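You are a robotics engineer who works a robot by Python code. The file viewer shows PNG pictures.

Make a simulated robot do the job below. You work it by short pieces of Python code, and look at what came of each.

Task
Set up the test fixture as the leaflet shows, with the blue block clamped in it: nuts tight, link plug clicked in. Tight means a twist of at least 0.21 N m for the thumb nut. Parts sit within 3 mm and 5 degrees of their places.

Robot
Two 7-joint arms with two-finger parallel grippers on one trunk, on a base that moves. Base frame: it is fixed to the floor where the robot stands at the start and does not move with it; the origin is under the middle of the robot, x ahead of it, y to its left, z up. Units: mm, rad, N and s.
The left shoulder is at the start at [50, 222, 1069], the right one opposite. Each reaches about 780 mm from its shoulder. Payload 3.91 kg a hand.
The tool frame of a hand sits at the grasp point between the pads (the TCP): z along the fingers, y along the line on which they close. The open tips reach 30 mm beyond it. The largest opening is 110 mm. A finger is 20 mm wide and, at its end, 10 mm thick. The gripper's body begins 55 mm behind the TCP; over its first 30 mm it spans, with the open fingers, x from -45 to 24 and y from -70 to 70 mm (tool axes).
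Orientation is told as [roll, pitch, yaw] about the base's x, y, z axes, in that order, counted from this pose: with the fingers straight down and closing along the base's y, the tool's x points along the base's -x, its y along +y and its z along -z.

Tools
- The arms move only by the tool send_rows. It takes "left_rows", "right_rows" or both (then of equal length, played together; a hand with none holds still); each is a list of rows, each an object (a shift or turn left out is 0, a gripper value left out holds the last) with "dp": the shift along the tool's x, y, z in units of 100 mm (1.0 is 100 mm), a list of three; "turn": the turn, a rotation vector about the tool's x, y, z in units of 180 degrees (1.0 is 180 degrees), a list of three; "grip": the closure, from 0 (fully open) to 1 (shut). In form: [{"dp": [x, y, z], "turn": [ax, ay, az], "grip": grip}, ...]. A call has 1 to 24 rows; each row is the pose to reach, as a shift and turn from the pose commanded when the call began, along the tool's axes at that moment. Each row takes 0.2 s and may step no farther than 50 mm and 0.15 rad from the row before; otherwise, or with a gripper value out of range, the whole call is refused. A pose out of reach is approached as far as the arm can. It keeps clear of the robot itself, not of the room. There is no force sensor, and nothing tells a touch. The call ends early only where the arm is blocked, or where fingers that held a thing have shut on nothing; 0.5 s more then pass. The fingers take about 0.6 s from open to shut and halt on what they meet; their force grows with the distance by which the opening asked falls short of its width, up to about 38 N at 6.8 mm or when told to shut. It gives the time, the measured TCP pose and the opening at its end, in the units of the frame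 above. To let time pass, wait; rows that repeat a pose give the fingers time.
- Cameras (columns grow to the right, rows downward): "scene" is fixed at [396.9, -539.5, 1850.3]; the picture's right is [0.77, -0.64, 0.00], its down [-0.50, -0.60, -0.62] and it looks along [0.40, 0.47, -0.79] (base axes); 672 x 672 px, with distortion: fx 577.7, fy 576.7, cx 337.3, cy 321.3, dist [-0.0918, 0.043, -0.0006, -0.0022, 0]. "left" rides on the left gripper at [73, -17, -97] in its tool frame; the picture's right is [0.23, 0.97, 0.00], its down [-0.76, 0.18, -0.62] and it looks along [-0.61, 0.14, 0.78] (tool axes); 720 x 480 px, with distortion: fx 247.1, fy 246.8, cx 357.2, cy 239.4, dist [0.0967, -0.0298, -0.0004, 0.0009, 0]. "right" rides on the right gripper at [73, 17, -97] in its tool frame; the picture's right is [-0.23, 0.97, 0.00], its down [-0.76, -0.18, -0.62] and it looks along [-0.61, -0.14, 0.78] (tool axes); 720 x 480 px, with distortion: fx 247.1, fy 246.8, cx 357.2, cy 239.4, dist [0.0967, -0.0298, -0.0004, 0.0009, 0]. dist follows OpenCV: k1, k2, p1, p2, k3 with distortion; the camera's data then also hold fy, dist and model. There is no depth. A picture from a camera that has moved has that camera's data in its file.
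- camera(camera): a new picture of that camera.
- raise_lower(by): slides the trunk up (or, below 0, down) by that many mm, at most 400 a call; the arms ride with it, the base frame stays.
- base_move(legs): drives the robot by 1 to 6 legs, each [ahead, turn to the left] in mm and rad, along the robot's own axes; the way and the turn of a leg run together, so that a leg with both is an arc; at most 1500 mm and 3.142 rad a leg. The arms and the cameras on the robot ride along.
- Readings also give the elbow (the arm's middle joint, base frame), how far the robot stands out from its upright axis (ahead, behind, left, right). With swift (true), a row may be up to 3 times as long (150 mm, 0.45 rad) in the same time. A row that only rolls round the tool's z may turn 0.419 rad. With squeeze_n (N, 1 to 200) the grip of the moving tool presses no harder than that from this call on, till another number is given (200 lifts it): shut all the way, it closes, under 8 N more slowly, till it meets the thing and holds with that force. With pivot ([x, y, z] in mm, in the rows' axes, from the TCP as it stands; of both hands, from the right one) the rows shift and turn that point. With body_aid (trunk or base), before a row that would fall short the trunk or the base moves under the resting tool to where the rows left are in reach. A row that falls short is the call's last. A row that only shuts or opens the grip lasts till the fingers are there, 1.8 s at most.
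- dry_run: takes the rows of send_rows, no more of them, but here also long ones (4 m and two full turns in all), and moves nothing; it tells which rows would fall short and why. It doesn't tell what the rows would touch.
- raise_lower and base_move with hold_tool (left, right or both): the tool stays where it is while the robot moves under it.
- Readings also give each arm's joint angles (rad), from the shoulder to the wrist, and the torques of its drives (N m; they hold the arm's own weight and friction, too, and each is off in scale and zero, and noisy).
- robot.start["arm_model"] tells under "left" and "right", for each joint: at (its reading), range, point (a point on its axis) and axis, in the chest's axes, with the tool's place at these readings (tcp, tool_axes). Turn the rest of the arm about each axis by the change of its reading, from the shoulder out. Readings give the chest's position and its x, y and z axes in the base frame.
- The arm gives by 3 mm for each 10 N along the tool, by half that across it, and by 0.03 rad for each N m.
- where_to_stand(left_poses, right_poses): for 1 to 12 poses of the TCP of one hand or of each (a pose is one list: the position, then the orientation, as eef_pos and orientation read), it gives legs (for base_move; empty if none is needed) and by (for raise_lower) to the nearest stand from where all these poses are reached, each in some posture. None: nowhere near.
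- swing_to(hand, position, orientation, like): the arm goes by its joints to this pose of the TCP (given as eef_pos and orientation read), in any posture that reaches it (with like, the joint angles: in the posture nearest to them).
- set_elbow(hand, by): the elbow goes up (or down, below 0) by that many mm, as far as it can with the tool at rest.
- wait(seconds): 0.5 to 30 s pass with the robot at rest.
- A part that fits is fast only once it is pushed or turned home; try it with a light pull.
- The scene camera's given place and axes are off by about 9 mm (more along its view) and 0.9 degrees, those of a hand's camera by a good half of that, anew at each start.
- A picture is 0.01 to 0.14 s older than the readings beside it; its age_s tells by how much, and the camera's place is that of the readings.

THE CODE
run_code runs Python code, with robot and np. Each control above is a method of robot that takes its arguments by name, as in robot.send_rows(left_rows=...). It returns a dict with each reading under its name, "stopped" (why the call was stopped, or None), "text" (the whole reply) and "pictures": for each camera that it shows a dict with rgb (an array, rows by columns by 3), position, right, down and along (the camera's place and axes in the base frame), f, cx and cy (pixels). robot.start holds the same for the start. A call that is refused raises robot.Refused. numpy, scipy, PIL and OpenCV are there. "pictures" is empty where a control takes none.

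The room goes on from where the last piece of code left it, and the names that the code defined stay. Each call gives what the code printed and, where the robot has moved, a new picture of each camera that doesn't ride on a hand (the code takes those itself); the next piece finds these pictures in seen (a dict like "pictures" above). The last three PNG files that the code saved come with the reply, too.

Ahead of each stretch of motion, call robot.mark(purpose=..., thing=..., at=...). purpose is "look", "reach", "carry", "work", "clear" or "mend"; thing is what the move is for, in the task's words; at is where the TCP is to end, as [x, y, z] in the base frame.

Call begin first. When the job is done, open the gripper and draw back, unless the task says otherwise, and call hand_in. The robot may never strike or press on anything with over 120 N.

Request:
begin()

```text
The code runs in /workdir/runs/start0.
time: 0.0
left_eef_pos: [431.4, 290.2, 1219.5]
left_orientation: [-0.001, -0.001, -0.001]
left_grip_width: 109.7
left_joint angles: [-0.489, 2.56, 0.859, 1.133, 2.334, -1.948, 0.374]
left_joint torques: [8.53, 3.38, 3.35, -3.63, 0.0, -0.09, 0.07]
left_elbow: [179.9, 373.5, 1290.4]
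right_eef_pos: [390.8, -103.6, 1208.1]
right_orientation: [0.0, 0.002, 0.0]
right_grip_width: 110.1
right_joint angles: [2.339, 0.398, -1.569, 1.312, -0.918, 2.011, -2.075]
right_joint torques: [10.11, 0.26, 4.46, -3.23, 0.05, -0.04, -0.08]
right_elbow: [253.5, -319.4, 1266.2]
trunk travel left (down, up): [-311.0, 171.0]
robot x, y, heading: [3.1, -1.7, -0.002]
stands out: [477.0, 293.0, 445.0, 381.0]
chest position: [-0.6, -0.4, 1069.4]
chest axes: [[1.0, 0.0, 0.0], [0.0, 1.0, 0.0], [0.0, 0.0, 1.0]]
at 0 s; pictures: scene
```

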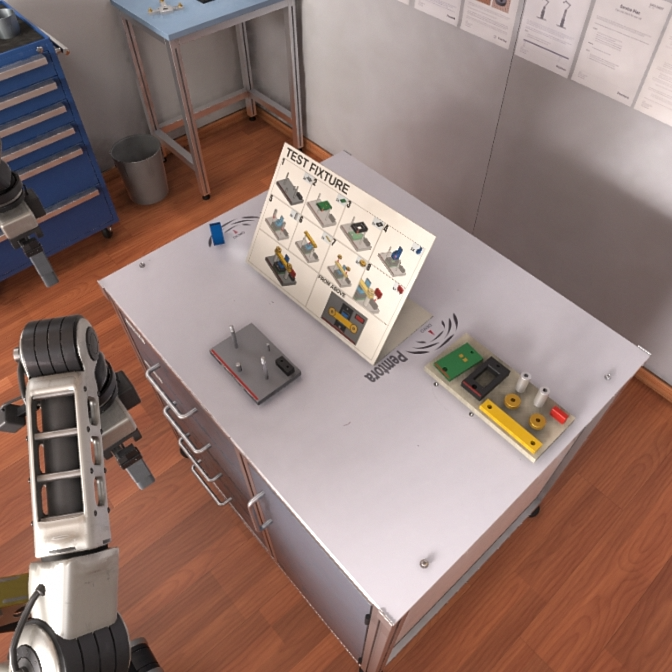

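```python
from PIL import Image
import cv2
print(robot.start.keys())
print(robot.start['arm_model'])
s=robot.camera(camera='scene')['pictures']['scene']
print({k:v for k,v in s.items() if k!='rgb'})
def save(p,name,box=None,k=1):
    im=Image.fromarray(np.array(p['rgb']).astype(np.uint8))
    if box: im=im.crop(box)
    if k!=1: im=im.resize((int(im.width*k),int(im.height*k)),Image.LANCZOS)
    im.save(name)
save(s,'a.png',(235,130,455,375),5)
L=robot.camera(camera='left')['pictures']['left'];R=robot.camera(camera='right')['pictures']['right']
save(L,'l.png');save(R,'r.png')
print({k:v for k,v in R.items() if k!='rgb'})
```

```text
dict_keys(['stopped', 'text', 'time', 'left_eef_pos', 'left_orientation', 'left_grip_width', 'left_joint angles', 'left_joint torques', 'left_elbow', 'right_eef_pos', 'right_orientation', 'right_grip_width', 'right_joint angles', 'right_joint torques', 'right_elbow', 'trunk travel left (down, up)', 'robot x, y, heading', 'stands out', 'chest position', 'chest axes', 'pictures', 'arm_model'])
{'left': {'at': [-0.48904, 2.55987, 0.85853, 1.13254, 2.33333, -1.94691, 0.37385], 'range': [[-1.15192, 2.96706], [-0.40143, 2.56563], [-2.56563, 2.56563], [0.03491, 2.51327], [-2.86234, 2.86234], [-2.00713, 2.00713], [-3.00197, 3.00197]], 'point': [[50.0, 157.8, 0.0], [50.0, 222.2, 0.0], [85.0, 271.3, 65.9], [182.3, 373.1, 220.7], [262.6, 357.1, 267.4], [432.2, 290.6, 339.4], [432.2, 290.6, 284.4]], 'axis': [[0.0, -1.0, 0.0], [0.8828, 0.0, -0.4698], [-0.3925, -0.5494, -0.7376], [0.4995, 0.546, -0.6726], [-0.8659, 0.3395, -0.3675], [-0.3651, -0.931, 0.0001], [-0.0001, 0.0001, 1.0]], 'slides': [False, False, False, False, False, False, False], 'tcp': [432.2, 290.6, 149.4], 'tool_axes': [[-1.0, -0.0001, -0.0001], [-0.0001, 1.0, -0.0001], [0.0001, -0.0001, -1.0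]]}, 'right': {'at': [2.33892, 0.39759, -1.56853, 1.31161, -0.91804, 2.00992, -2.07432], 'range': [[-1.15192, 2.96706], [-0.40143, 2.56563], [-2.56563, 2.56563], [0.03491, 2.51327], [-2.86234, 2.86234], [-2.00713, 2.00713], [-3.00197, 3.00197]], 'point': [[50.0, -157.8, 0.0], [50.0, -222.2, 0.0], [109.2, -256.8, 57.2], [252.9, -319.0, 196.1], [304.6, -258.3, 246.3], [390.3, -103.1, 329.7], [390.3, -103.1, 274.7]], 'axis': [[0.0, -1.0, 0.0], [0.6948, 0.0, -0.7192], [0.6631, -0.3872, 0.6406], [-0.6954, -0.0021, 0.7186], [0.4376, 0.792, 0.4258], [-0.8752, 0.4837, -0.0004], [0.0006, 0.0004, -1.0]], 'slides': [False, False, False, False, False, False, False], 'tcp': [390.4, -103.1, 139.7], 'tool_axes': [[-1.0, 0.0014, -0.0006], [0.0014, 1.0, 0.0004], [0.0006, 0.0004, -1.0]]}}
{'position': array([ 396.9, -539.5, 1850.3]), 'right': array([ 0.7679, -0.6405,  0.    ]), 'down': array([-0.5038, -0.604 , -0.6175]), 'along': array([ 0.3955,  0.4742, -0.7866]), 'f': 577.7, 'cx': 337.3, 'cy': 321.3, 'fy': 576.7, 'dist': array([-0.0918,  0.043 , -0.0006, -0.0022,  0.    ]), 'model': 'radial', 'age_s': 0.09}
{'position': array([ 318.9,  -85.8, 1305.4]), 'right': array([2.278e-01, 9.737e-01, 8.000e-04]), 'down': array([ 0.7615, -0.1786,  0.6231]), 'along': array([ 0.6069, -0.1414, -0.7821]), 'f': 247.1, 'cx': 357.2, 'cy': 239.4, 'fy': 246.8, 'dist': array([ 0.0967, -0.0298, -0.0004,  0.0009,  0.    ]), 'model': 'radial', 'age_s': 0.02}
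at 0 s; pictures: a.png, l.png, r.png
```

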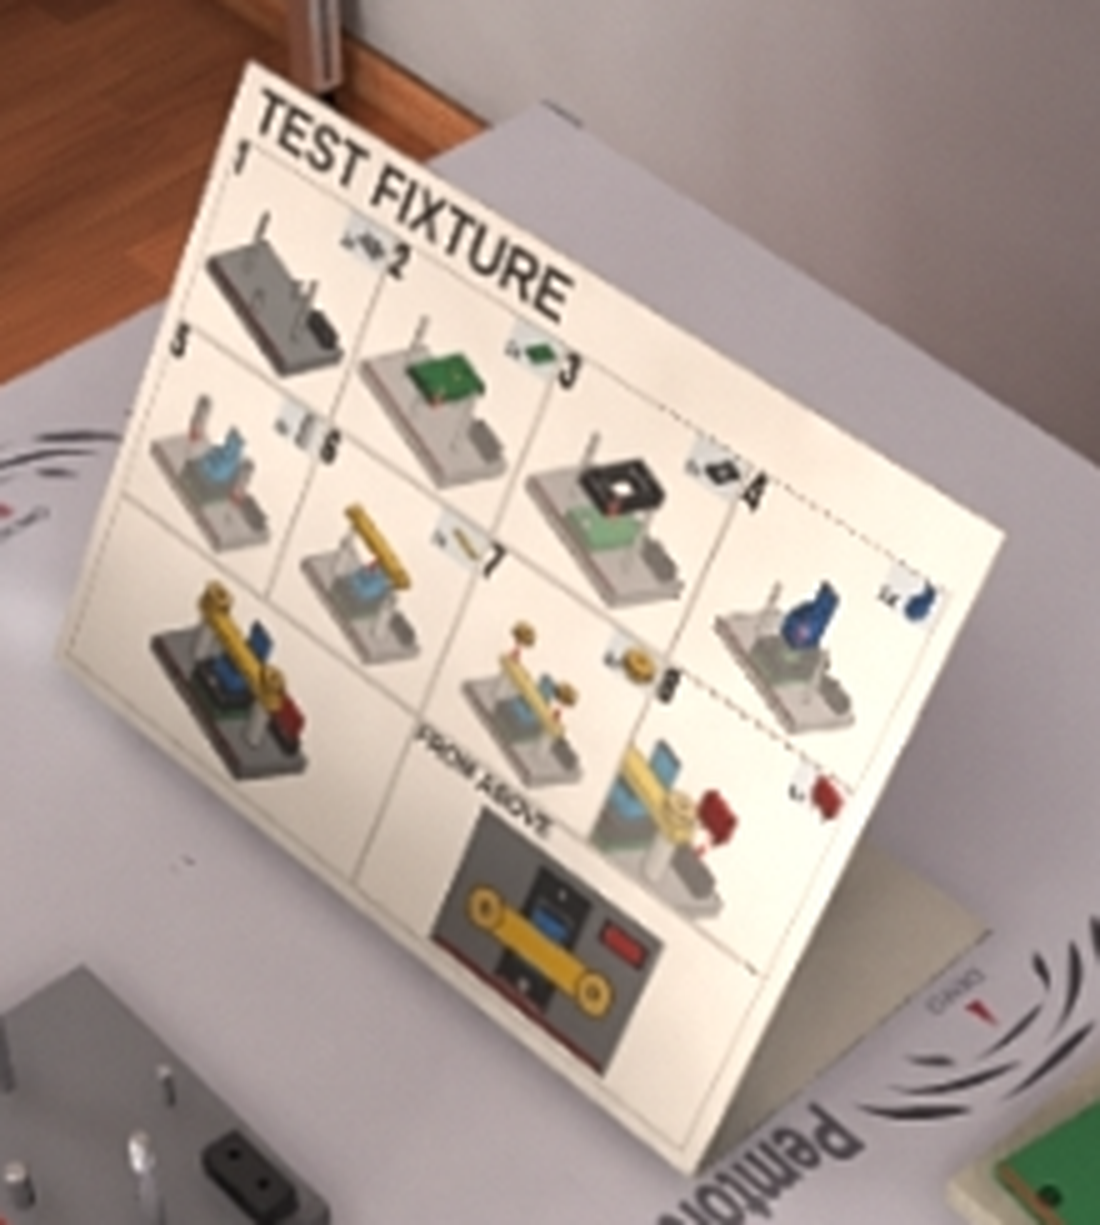

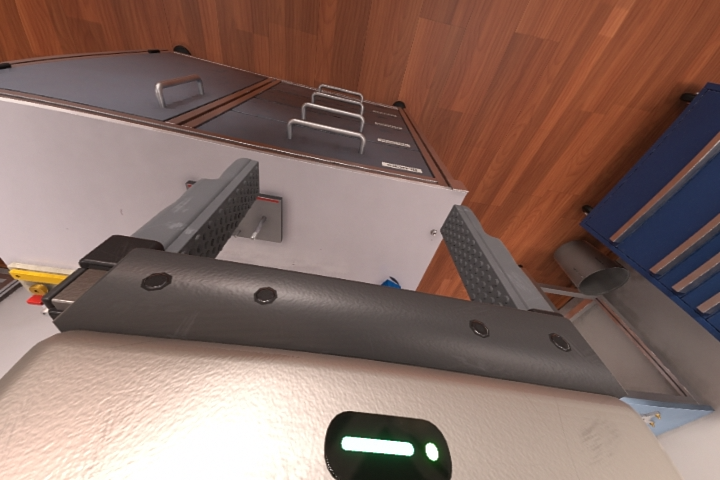

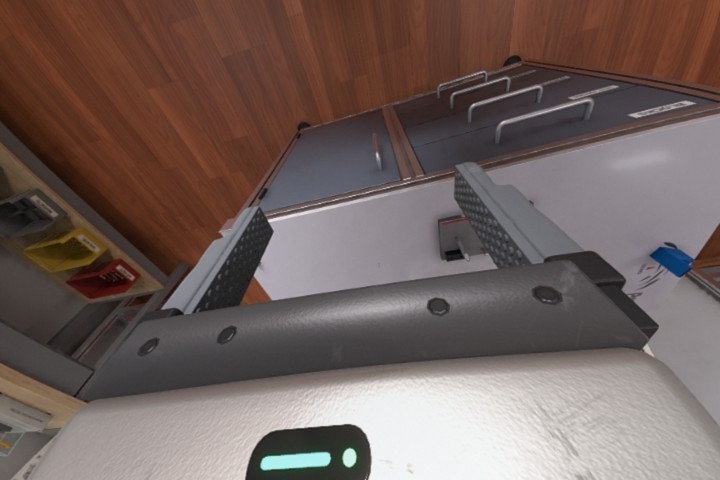

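```python
def avg(cam,n=6):
    ps=[robot.camera(camera=cam)['pictures'][cam] for _ in range(n)]
    p=dict(ps[-1]); p['rgb']=np.mean([q['rgb'].astype(float) for q in ps],0).round().astype(np.uint8); return p
S0=avg('scene',10)
save(S0,'a.png',(415,325,585,470),7)
save(S0,'b.png',(200,310,320,415),9)
save(S0,'c.png',(190,205,250,260),14)
r=robot.camera(camera='scene');print(r['text'])
```

```text
taken
at 0 s; pictures: a.png, b.png, c.png
```

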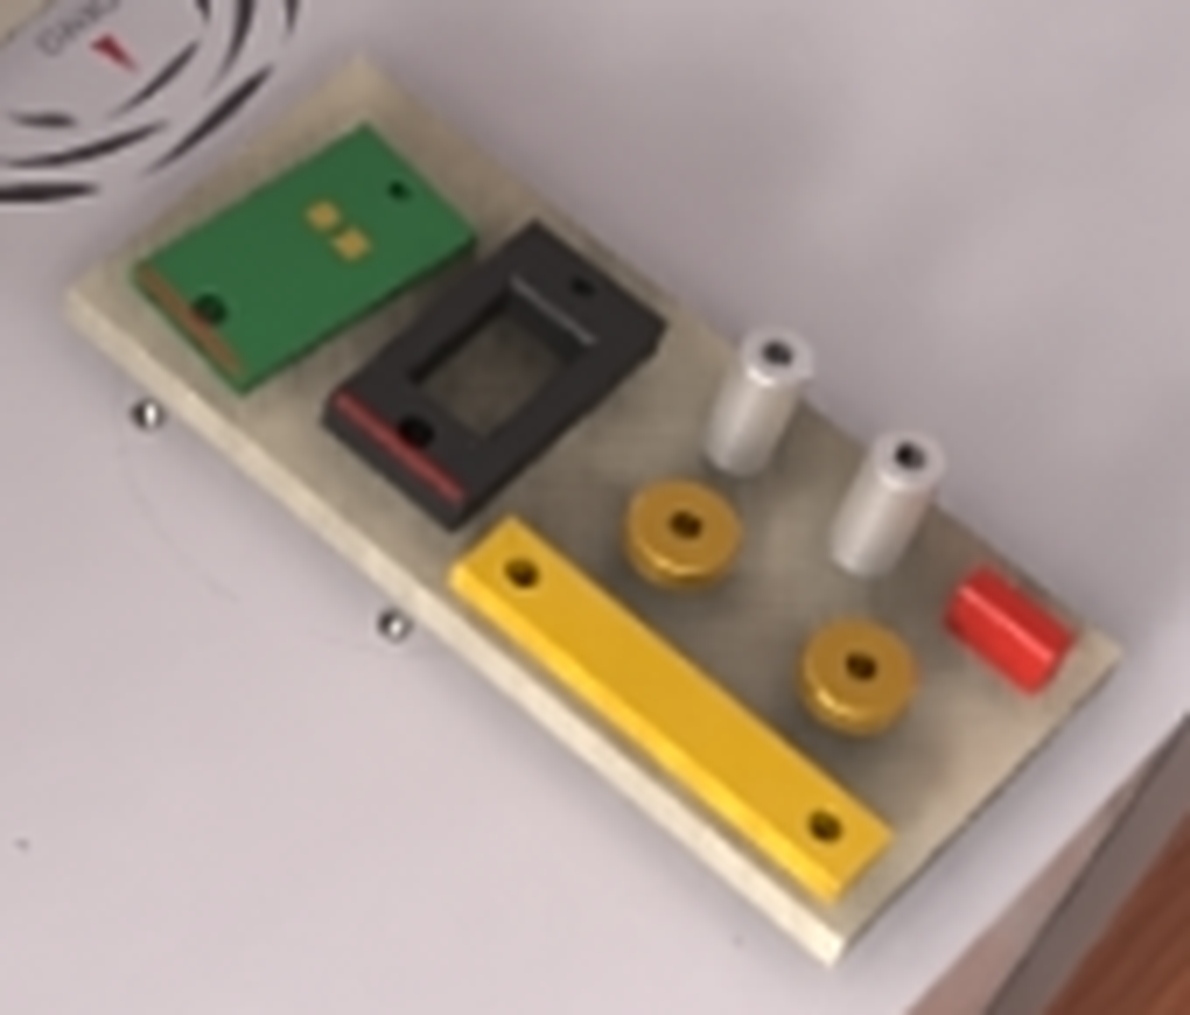

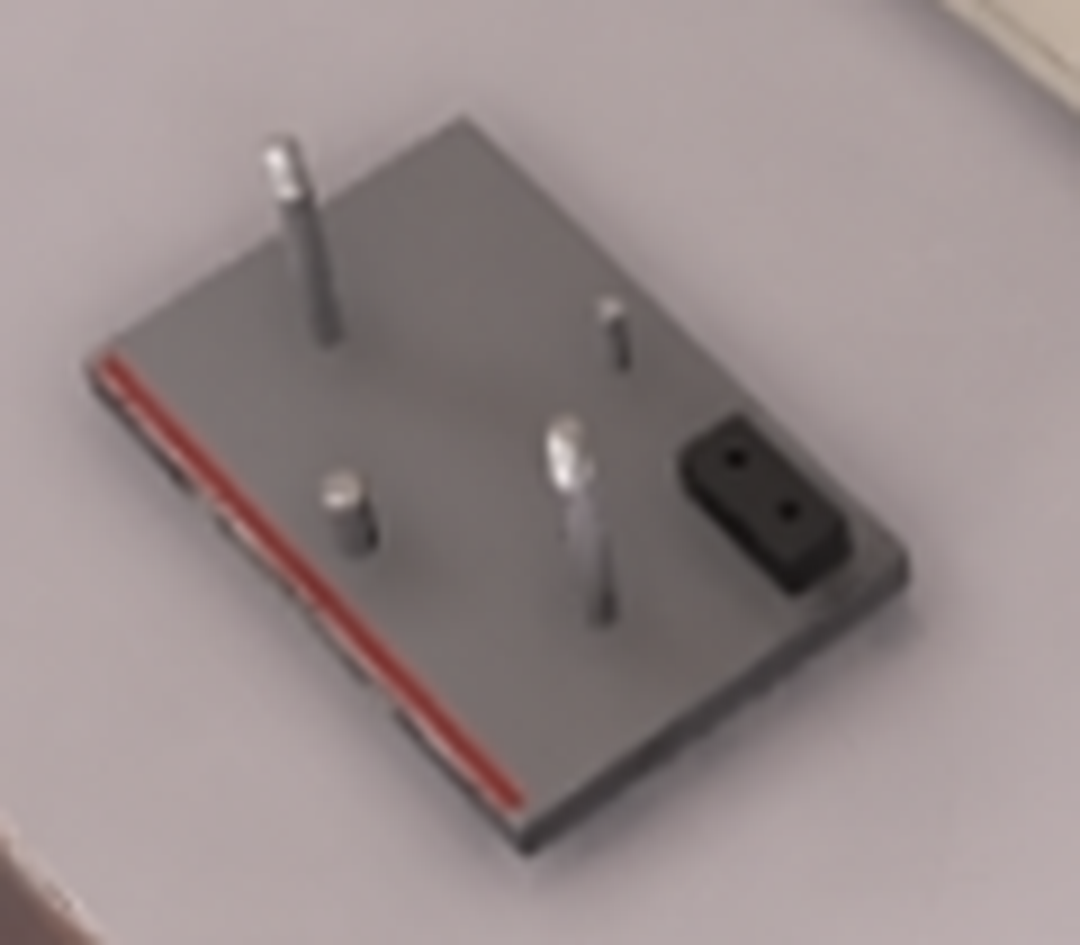

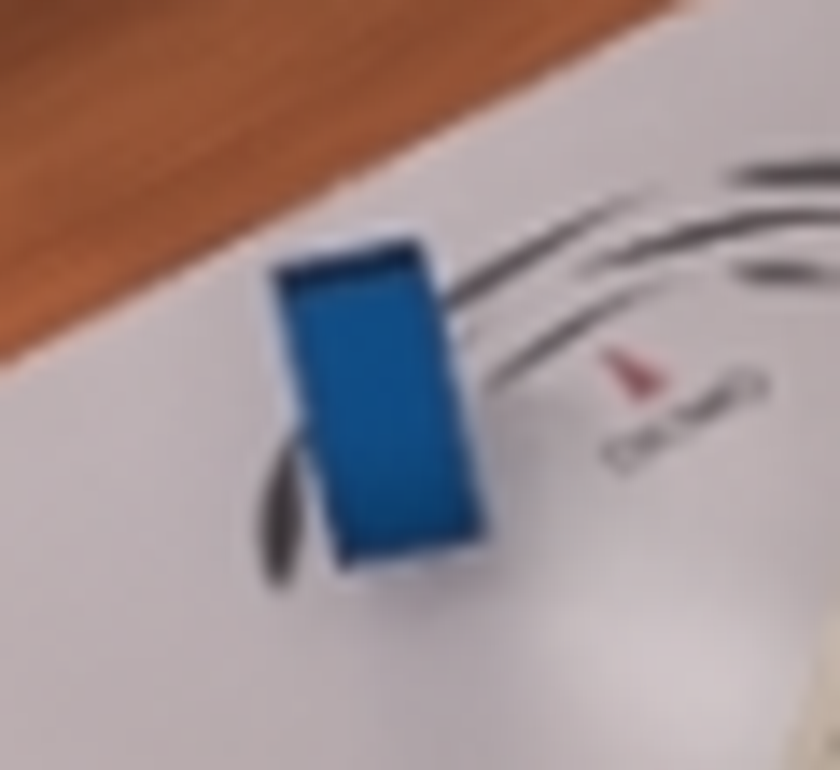

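```python
from scipy.spatial.transform import Rotation as Rot
def Kd(p): return np.array([[p['f'],0,p['cx']],[0,p.get('fy',p['f']),p['cy']],[0,0,1.]]),np.array(p.get('dist',np.zeros(5)),float)
def Rc(p):
    M=np.array([p['right'],p['down'],p['along']],float); u,_,v=np.linalg.svd(M); return u@v
def ray(p,u,v):
    K,d=Kd(p); x=cv2.undistortPointsIter(np.array([[[u,v]]],float),K,d,None,None,(3,100,1e-10))[0,0]
    w=Rc(p).T@np.array([x[0],x[1],1]); return np.array(p['position'],float),w/np.linalg.norm(w)
def onz(p,u,v,z):
    o,w=ray(p,u,v); return o+w*(z-o[2])/w[2]
def proj(p,P):
    K,d=Kd(p); P=np.array(P,float); sh=P.shape; Q=(P.reshape(-1,3)-p['position'])@Rc(p).T
    return cv2.projectPoints(Q,np.zeros(3),np.zeros(3),K,d)[0].reshape(sh[:-1]+(2,))
def tri(*obs):
    A=np.zeros((3,3));b=np.zeros(3);rs=[ray(*o) for o in obs]
    for o,w in rs:
        M=np.eye(3)-np.outer(w,w);A+=M;b+=M@o
    X=np.linalg.solve(A,b); return X,[round(float(np.linalg.norm(np.cross(X-o,w))),2) for o,w in rs]
np.set_printoptions(precision=2,suppress=True,linewidth=150)
src=np.float32([[250,62],[1007,535],[693,1175],[57,655]])/5+np.float32([235,130])-0.5
H=cv2.getPerspectiveTransform(src,np.float32([[0,0],[1400,0],[1400,1100],[0,1100]]))
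Image.fromarray(cv2.warpPerspective(S0['rgb'],H,(1400,1100),flags=cv2.INTER_LANCZOS4)).save('a.png')
L0=avg('left');R0=avg('right')
save(L0,'b.png',(170,130,490,300),4);save(R0,'c.png',(400,170,720,330),4)
```

```text
at 0 s; pictures: a.png, b.png, c.png
```

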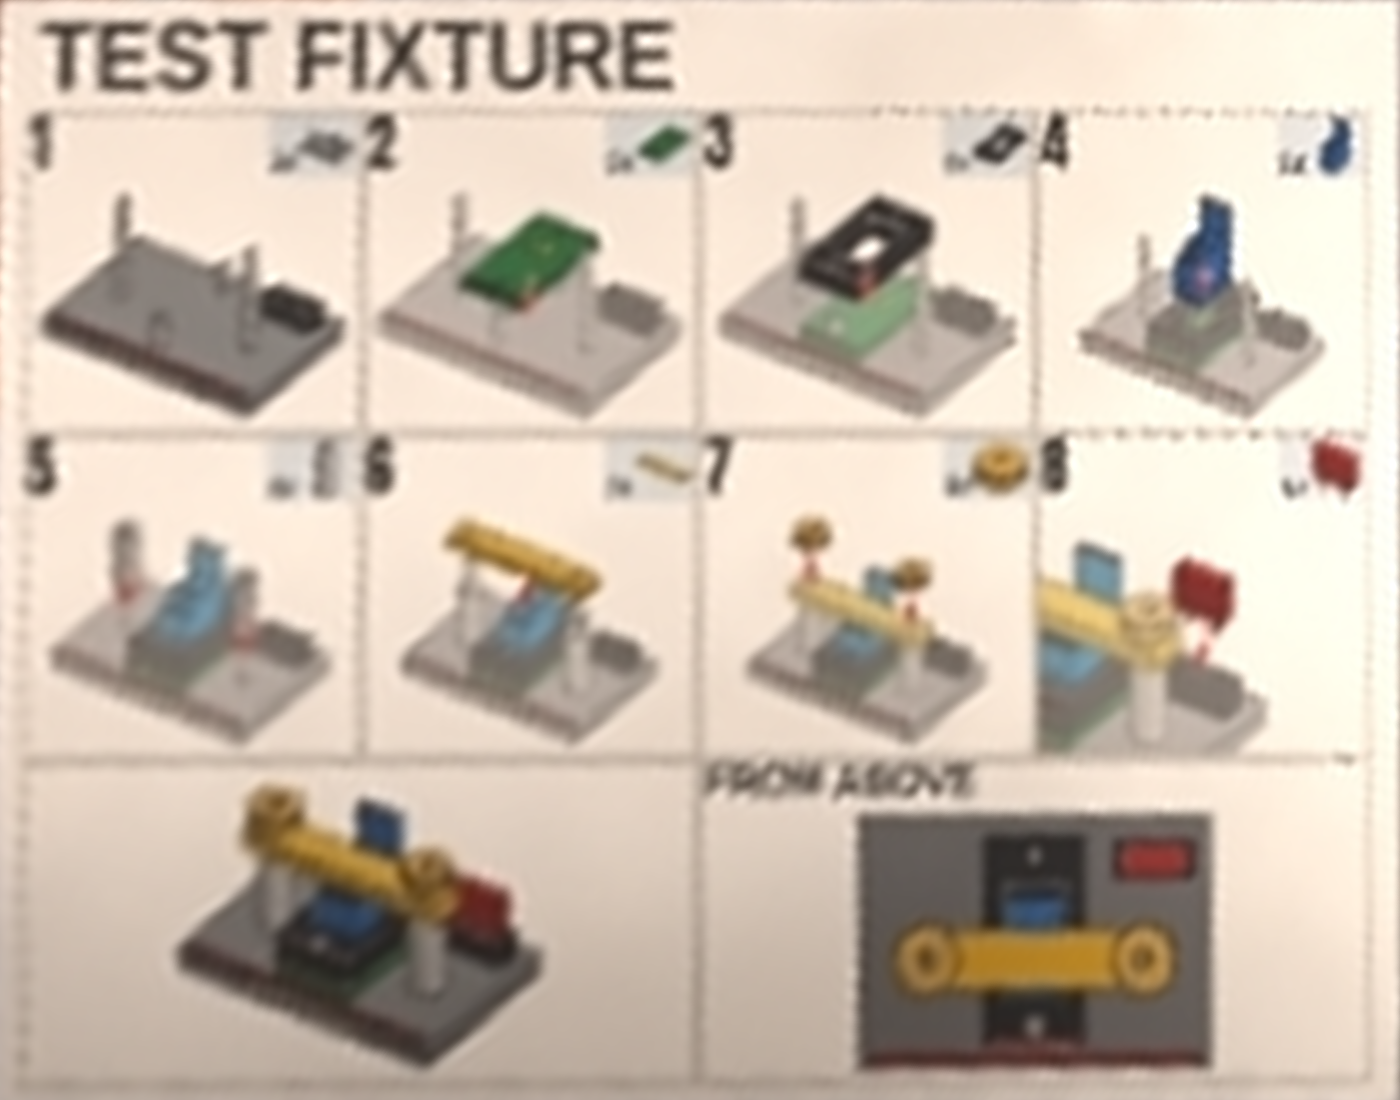

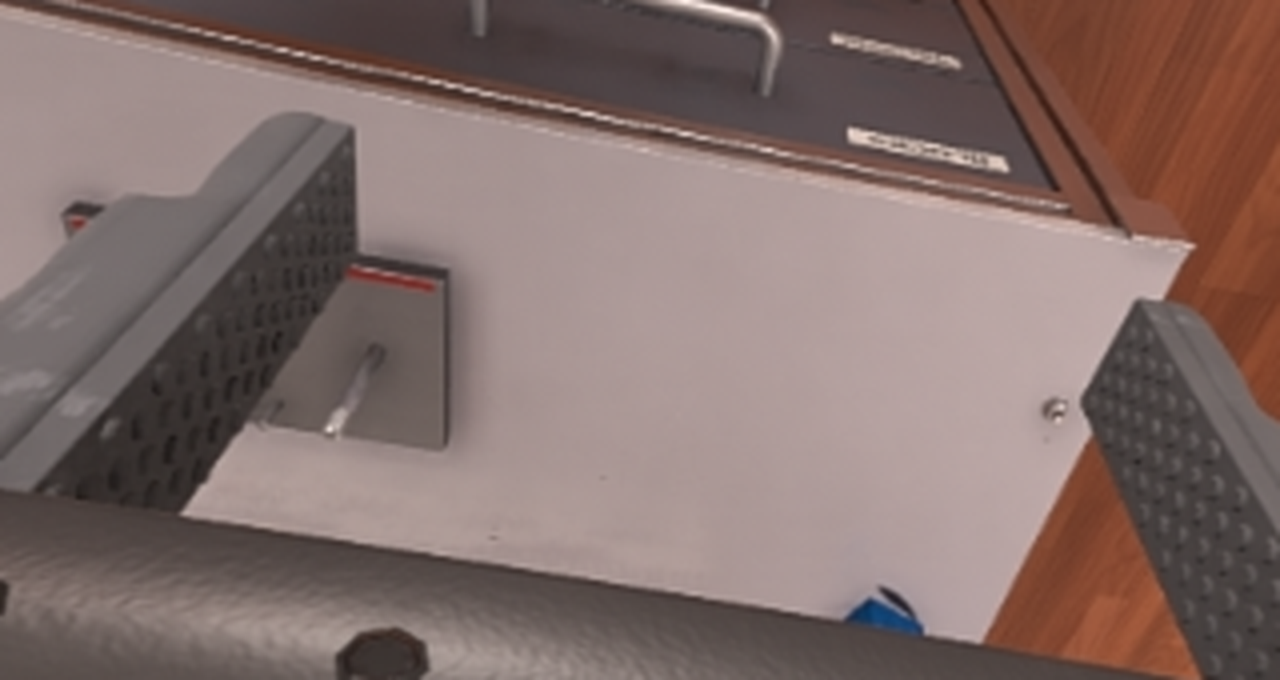

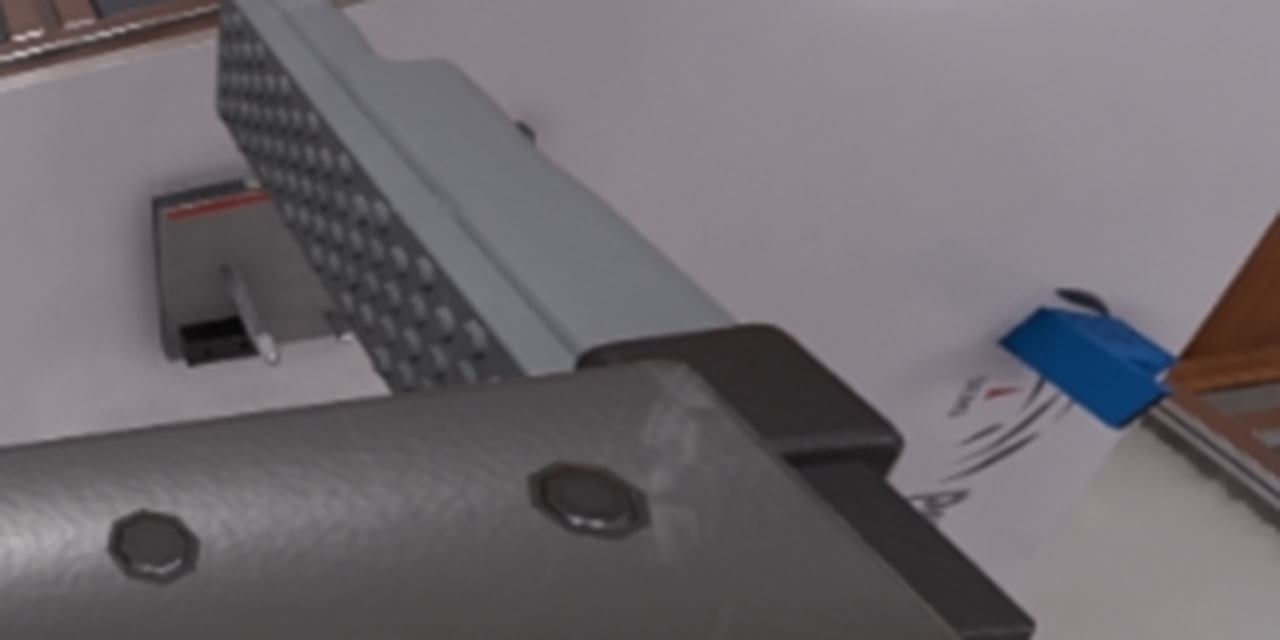

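```python
def cp(p,box,k,x,y): return (p,box[0]+x/k-0.5,box[1]+y/k-0.5)
sb=lambda x,y:cp(S0,(200,310),9,x,y)
st=lambda x,y:cp(S0,(415,325),7,x,y)
sc=lambda x,y:cp(S0,(190,205),14,x,y)
lb=lambda x,y:cp(L0,(170,130),4,x,y)
rb=lambda x,y:cp(R0,(400,170),4,x,y)
print('plate FL top',tri(sb(84,358),lb(445,283)))
print('plate BL top',tri(sb(463,115),lb(443,449)))
print('plate FR top',tri(sb(522,832),rb(156,210),lb(63,215)))
print('plate BR top',tri(sb(908,552),rb(168,358)))
print('studL base',tri(sb(328,335),lb(376,354)))
print('studL top',tri(sb(280,148),lb(331,432)))
print('studR top',tri(sb(566,428),rb(270,355)))
print('studR base',tri(sb(602,612),rb(228,272)))
print('red arrow',tri(sc(635,378),rb(1000,393)))
print('screw',tri((S0,142,264),lb(1055,410)))
print('table corner',tri((S0,97,283),lb(1193,246)))
```

```text
plate FL top (array([643.43, 176.83, 859.03]), [4.51, 4.51])
plate BL top (array([753.45, 179.85, 860.86]), [5.58, 5.58])
plate FR top (array([647.13,   6.76, 867.71]), [7.96, 7.49, 1.39])
plate BR top (array([755.94,  10.69, 867.63]), [7.65, 7.65])
studL base (array([691.31, 143.57, 863.96]), [6.06, 6.06])
studL top (array([689.6 , 143.72, 935.56]), [4.96, 4.96])
studR top (array([691.81,  41.48, 940.58]), [6.81, 6.81])
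studR base (array([692.75,  41.15, 871.48]), [9.03, 9.03])
red arrow (array([872.84, 438.42, 878.68]), [12.42, 12.42])
screw (array([661.99, 528.38, 831.59]), [8.07, 8.07])
table corner (array([552.54, 565.3 , 809.95]), [9.5, 9.5])
at 0 s; pictures: none, as the robot has not moved
```

```python
def topview(p,z,x0,x1,y0,y1,k,name=None,grid=50):
    # image: up=+x, left=+y
    xs=x1-(np.arange(int((x1-x0)*k))+.5)/k; ys=y1-(np.arange(int((y1-y0)*k))+.5)/k
    X,Y=np.meshgrid(xs,ys,indexing='ij'); P=np.stack([X,Y,np.full_like(X,z)],-1)
    Q=(P-p['position'])@Rc(p).T; K,d=Kd(p)
    a=Q[...,0]/Q[...,2];b=Q[...,1]/Q[...,2];r2=a*a+b*b;f=1+d[0]*r2+d[1]*r2*r2
    u=K[0,0]*(a*f+2*d[2]*a*b+d[3]*(r2+2*a*a))+K[0,2];v=K[1,1]*(b*f+d[2]*(r2+2*b*b)+2*d[3]*a*b)+K[1,2]
    bad=(Q[...,2]<=0)|(r2>3.3);u[bad]=-10
    im=cv2.remap(np.ascontiguousarray(p['rgb']),u.astype(np.float32),v.astype(np.float32),cv2.INTER_CUBIC)
    if grid:
        ov=im.copy()
        for x in np.arange(np.ceil(x0/grid)*grid,x1,grid):
            r=int((x1-x)*k);cv2.line(ov,(0,r),(im.shape[1],r),(0,255,255),1);cv2.putText(im,str(int(x)),(2,r-2),0,.45,(0,0,255),1);cv2.putText(ov,str(int(x)),(2,r-2),0,.45,(0,0,255),1)
        for y in np.arange(np.ceil(y0/grid)*grid,y1,grid):
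            c=int((y1-y)*k);cv2.line(ov,(c,0),(c,im.shape[0]),(0,255,255),1);cv2.putText(im,str(int(y)),(c+2,12),0,.45,(0,0,255),1);cv2.putText(ov,str(int(y)),(c+2,12),0,.45,(0,0,255),1)
        im=cv2.addWeighted(im,.7,ov,.3,0)
    if name: Image.fromarray(im).save(name)
    return im
topview(S0,860,500,1350,-600,650,1,'a.png');
r=robot.where_to_stand(right_poses=[[700,93,900,0,0,0],[950,-350,900,0,0,0],[900,-150,900,0,0,0]]);print(r['text'])
r=robot.where_to_stand(right_poses=[[700,93,900,0,0,0],[950,-350,900,0,0,0],[900,-150,900,0,0,0]],left_poses=[[850,480,900,0,0,0],[700,93,900,0,0,0]]);print(r['text'])
```

```text
legs: [[0.0, -0.588], [270.4, 0.0], [0.0, 1.635]]
by: 0.0
legs: None
by: None
at 0 s; pictures: scene, a.png
```

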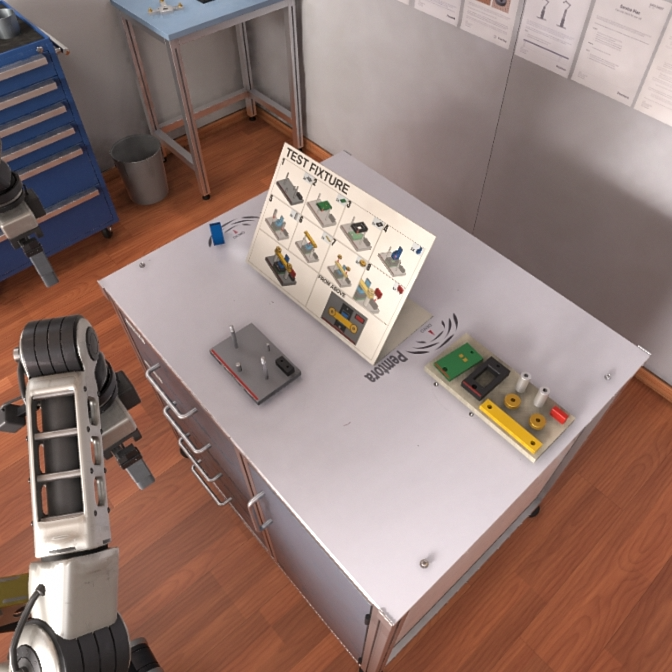

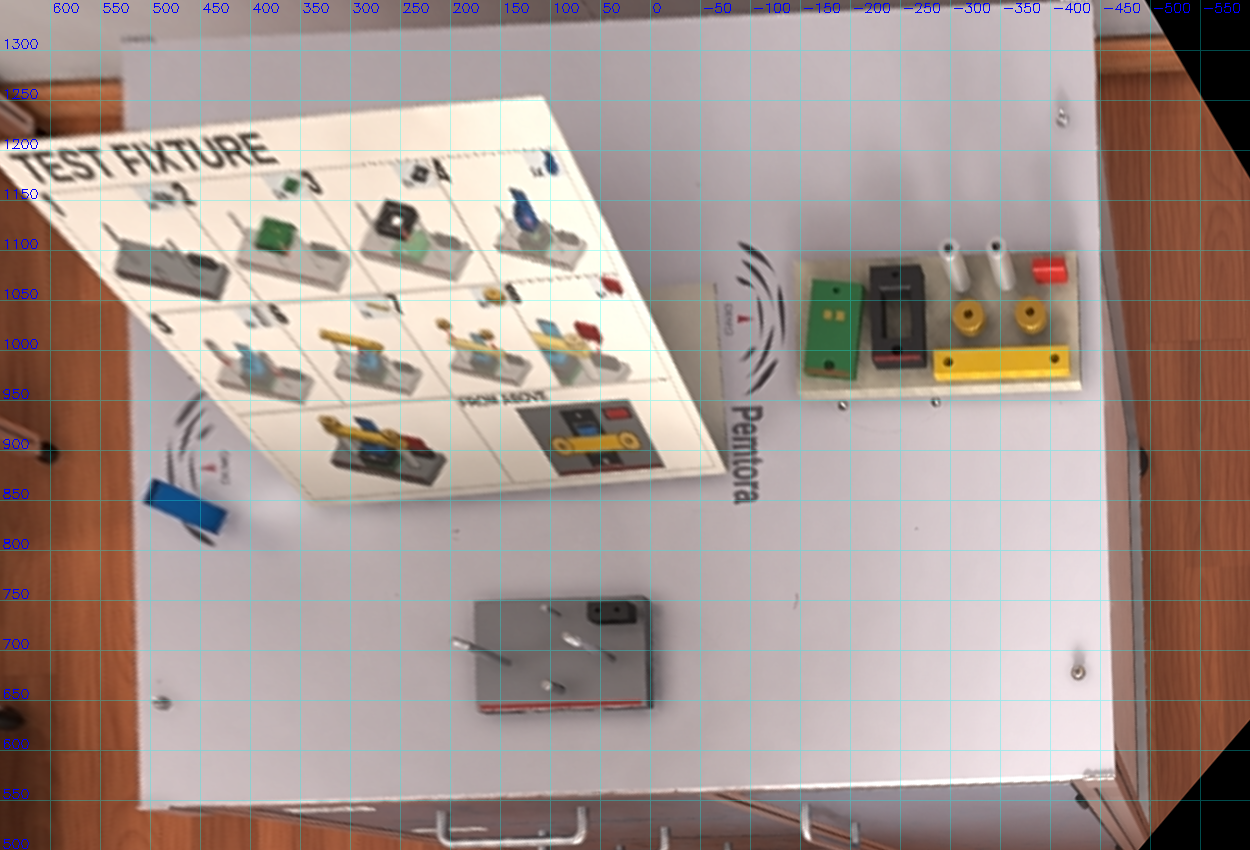

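```python
import time
topview(S0,280,0,900,-700,900,0.8,'a.png',100);
topview(R0,280,-100,800,-900,700,0.8,'b.png',100);
topview(L0,0,-100,900,-700,1300,0.7,'c.png',100);
print(tri((S0,250,508),(R0,379,169),(L0,161,97)))
print(tri((S0,147,372),(R0,590,103),(L0,363,137)))
print(tri((S0,181,417),(R0,501,125),(L0,291,123)))
print(tri((S0,221,505),(R0,440,85),(L0,321,86)))
for ps in ([[1020,-185,890,0,0,1.57],[1075,-400,900,0,0,1.57],[700,93,950,0,0,1.57]],[[1020,-185,890,0,0,-1.57],[1030,-250,900,0,0,-1.57],[700,93,950,0,0,-1.57]],[[1020,-185,890,0,0,1.57],[1030,-250,900,0,0,1.57],[700,93,950,0,0,1.57]]):
    print(robot.where_to_stand(right_poses=ps)['text'])
```

```text
(array([550.09, -96.77, 716.76]), [25.93, 21.17, 5.67])
(array([528.52, 324.34, 723.97]), [13.08, 13.63, 3.28])
(array([531.62, 166.26, 724.3 ]), [12.0, 11.2, 2.75])
(array([535.11, 173.8 , 165.57]), [13.67, 15.53, 6.17])
legs: None
by: None
legs: None
by: None
legs: None
by: None
at 0 s; pictures: scene, a.png, b.png, c.png
```

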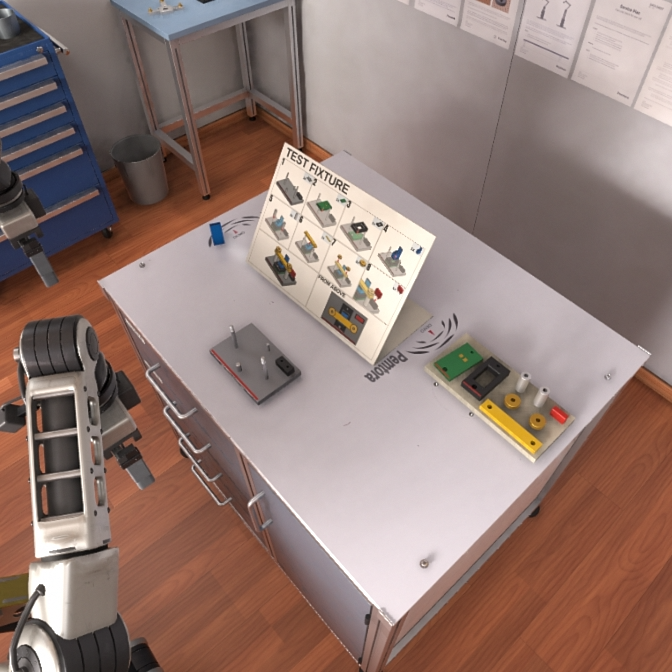

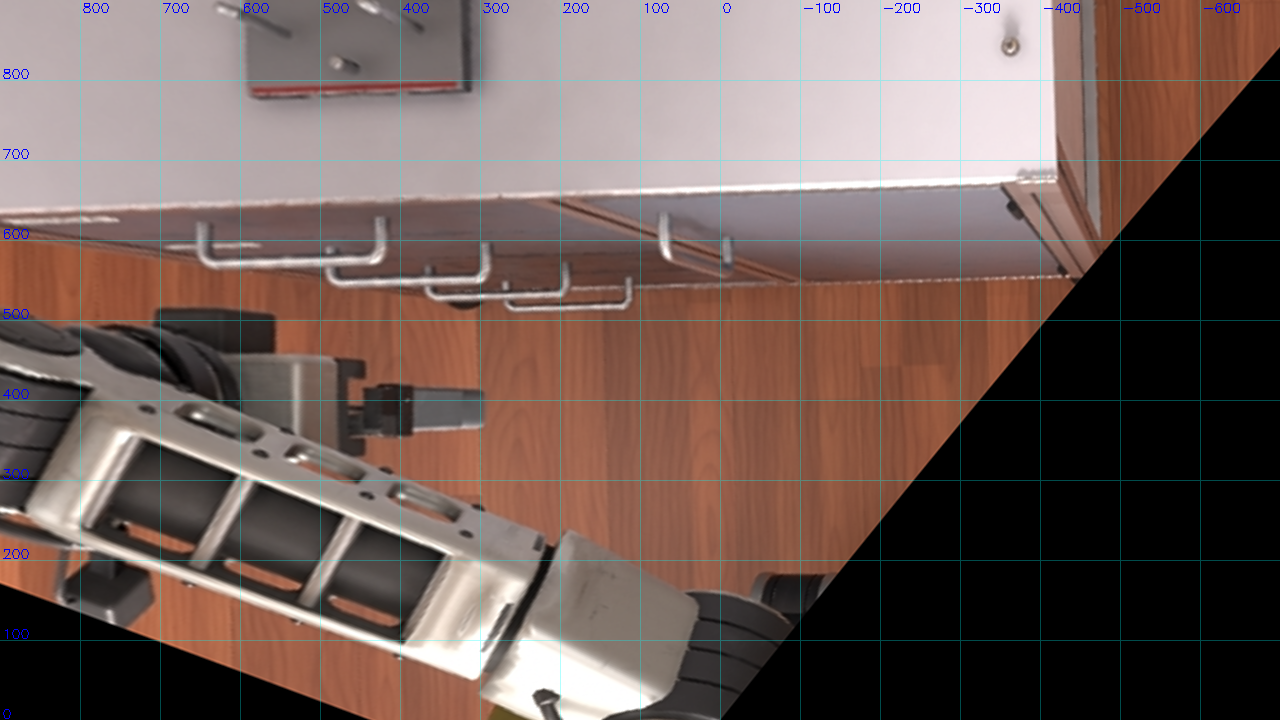

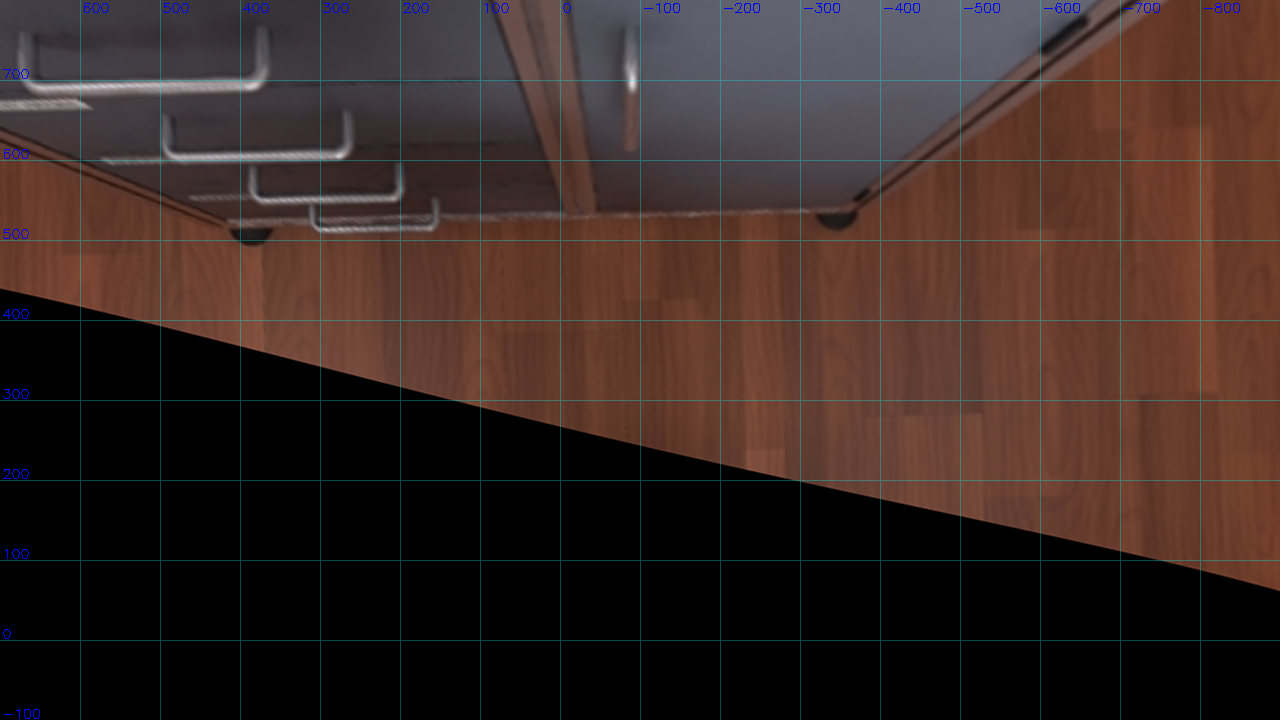

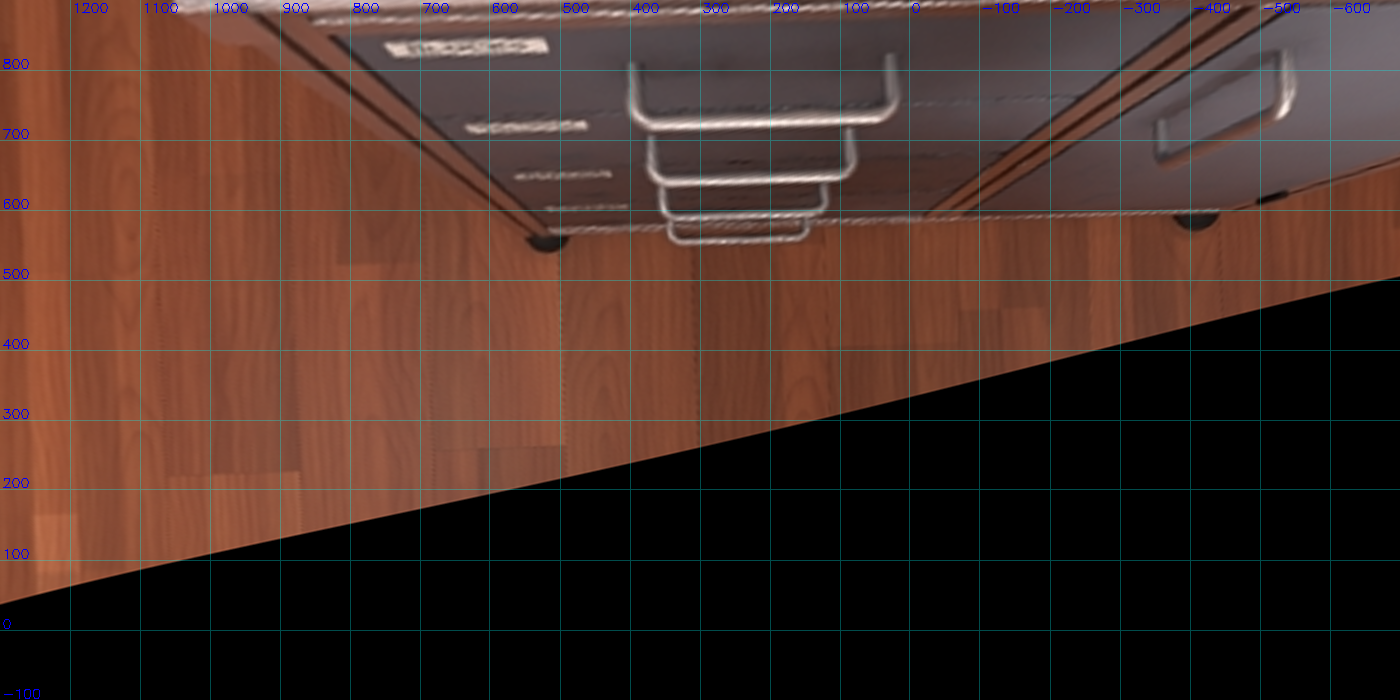

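```python
def stand(legs,p0=(0,0,0)):
    if legs is None: return None
    x,y,h=p0
    for a,t in legs:
        if abs(t)<1e-6: x+=a*np.cos(h);y+=a*np.sin(h)
        else: x+=a/t*(np.sin(h+t)-np.sin(h));y-=a/t*(np.cos(h+t)-np.cos(h));h+=t
    return np.array([x,y,np.degrees(h)])
t=time.time()
for ps in ([[1020,-185,890,0,0,1.57]],[[1020,-185,890,0,0,-1.57]],[[1075,-400,900,0,0,0]],[[1020,-185,890,0,-.6,0],[1075,-400,900,0,-.6,0],[700,93,900,0,-.6,0]],[[980,0,890,0,0,0]],[[1000,0,890,0,0,0]],[[1020,0,890,0,0,0]],[[900,0,890,0,0,0]],[[1020,-185,890,0,0,0],[700,93,900,0,0,0]]):
    r=robot.where_to_stand(right_poses=ps);print(ps,r['text'].replace('\n',' '),stand(r['legs']))
for x in (800,830,860,890):
    r=robot.where_to_stand(right_poses=[[x,-400,890,0,0,0]],left_poses=[[x,0,890,0,0,0]]);print(x,r['text'].replace('\n',' '),stand(r['legs']))
print(time.time()-t)
print(proj(S0,[[253,-319,1266],[50,-222,1069],[250,-250,200],[250,0,200],[200,-200,100],[200,0,100]]))
save(S0,'a.png',(0,472,300,672),4)
```

```text
[[1020, -185, 890, 0, 0, 1.57]] legs: [[0.0, -0.738], [1115.0, 0.0], [0.0, 2.309]] by: 0.0 [ 824.89 -750.18   90.01]
[[1020, -185, 890, 0, 0, -1.57]] legs: [[0.0, -0.738], [1115.0, 0.0], [0.0, 2.309]] by: 0.0 [ 824.89 -750.18   90.01]
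[[1075, -400, 900, 0, 0, 0]] legs: [[0.0, -0.738], [1115.0, 0.0], [0.0, 1.785]] by: 0.0 [ 824.89 -750.18   59.99]
[[1020, -185, 890, 0, -0.6, 0], [1075, -400, 900, 0, -0.6, 0], [700, 93, 900, 0, -0.6, 0]] legs: [[0.0, -0.785], [318.2, 0.0], [0.0, 1.833]] by: 0.0 [ 225.09 -224.91   60.05]
[[980, 0, 890, 0, 0, 0]] legs: [[225.0, 0.0], [0.0, 1.047]] by: 0.0 [225.     0.    59.99]
[[1000, 0, 890, 0, 0, 0]] legs: [[0.0, -0.321], [237.2, 0.0], [0.0, 1.892]] by: 0.0 [225.08 -74.84  90.01]
[[1020, 0, 890, 0, 0, 0]] legs: None by: None None
[[900, 0, 890, 0, 0, 0]] legs: [[225.0, 0.0], [0.0, 1.047]] by: 0.0 [225.     0.    59.99]
[[1020, -185, 890, 0, 0, 0], [700, 93, 900, 0, 0, 0]] legs: None by: None None
800 legs: [[0.0, -0.588], [270.4, 0.0], [0.0, 0.588]] by: 0.0 [ 224.99 -149.99    0.  ]
830 legs: [[0.0, -0.785], [318.2, 0.0], [0.0, 0.785]] by: 0.0 [ 225.09 -224.91    0.  ]
860 legs: None by: None None
890 legs: None by: None None
7.801397323608398
[[ 60.73 649.35]
 [-76.2  728.52]
 [215.91 692.32]
 [164.52 609.11]
 [195.92 692.66]
 [157.61 628.7 ]]
at 0 s; pictures: scene, a.png
```

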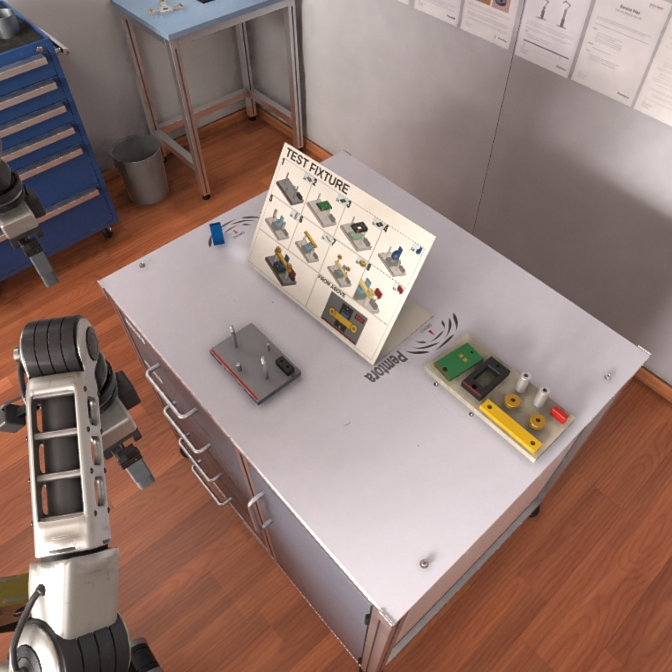

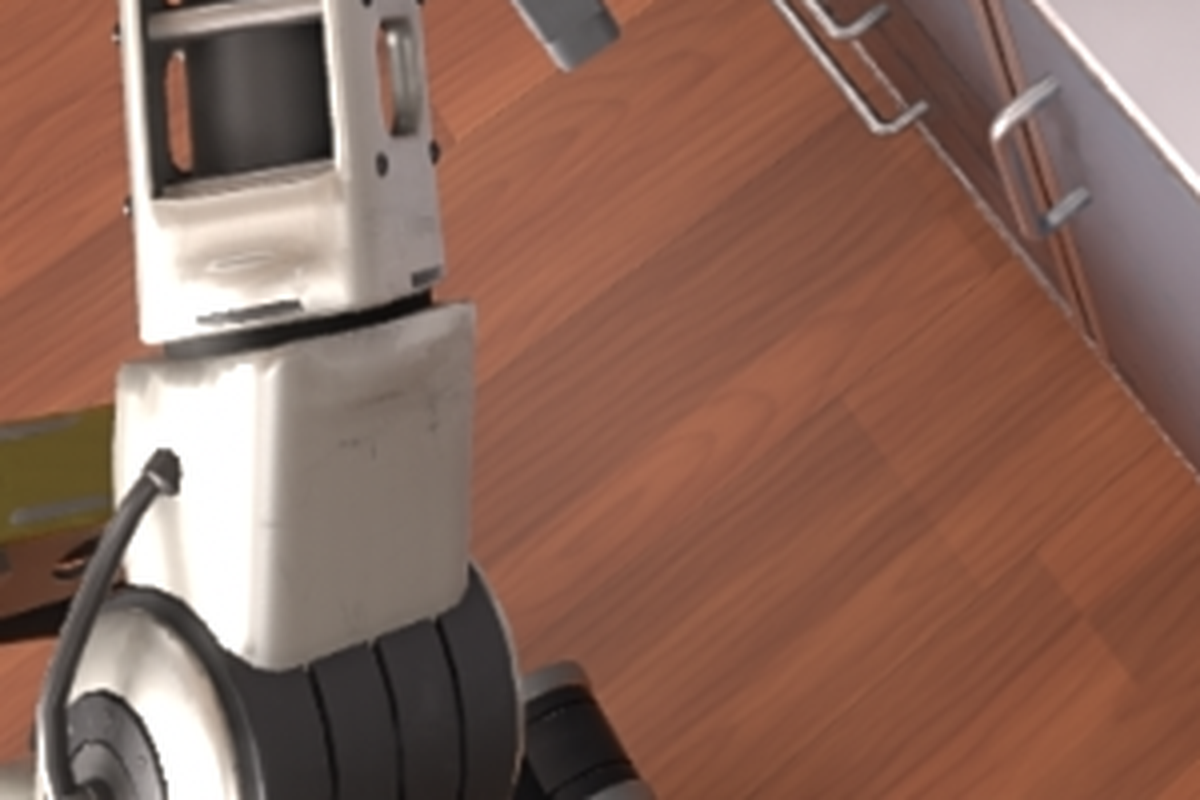

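```python
for z in (50,100,200): print(onz(S0,138,642,z),onz(S0,150,670,z))
robot.mark(purpose='reach',thing='blue block',at=[730,25,1219])
r=robot.base_move(legs=[[0,-0.375],[240,0]]);print(r['text'])
S1=avg('scene');L1=avg('left');R1=avg('right')
save(S1,'a.png',(100,420,420,672),4);save(L1,'l.png',k=1.5);save(R1,'r.png',k=1.5)
```

```text
[133.52  19.8   50.  ] [124.99 -63.84  50.  ]
[140.84   4.26 100.  ] [132.54 -77.05 100.  ]
[155.47 -26.8  200.  ] [ 147.64 -103.47  200.  ]
time: 3.1
left_eef_pos: [728.1, 25.9, 1218.6]
left_orientation: [-0.001, -0.001, -0.376]
left_grip_width: 109.7
left_joint angles: [-0.49, 2.562, 0.859, 1.131, 2.334, -1.948, 0.374]
left_joint torques: [8.6, 2.96, 3.23, -3.5, -0.01, -0.14, 0.05]
left_elbow: [526.8, 193.9, 1290.6]
right_eef_pos: [545.5, -325.9, 1209.0]
right_orientation: [-0.001, -0.001, -0.378]
right_grip_width: 110.1
right_joint angles: [2.339, 0.396, -1.567, 1.311, -0.918, 2.011, -2.073]
right_joint torques: [9.96, 0.63, 4.56, -3.3, 0.07, -0.02, -0.04]
right_elbow: [339.4, -475.4, 1262.2]
trunk travel left (down, up): [-311.0, 171.0]
robot x, y, heading: [218.7, -85.3, -0.376]
stands out: [478.0, 293.0, 444.0, 381.0]
chest position: [220.5, -86.2, 1069.9]
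chest axes: [[0.9305, -0.3664, -0.0003], [0.3664, 0.9305, 0.0], [0.0003, -0.0001, 1.0]]
at 3 s; pictures: scene, a.png, l.png, r.png
```

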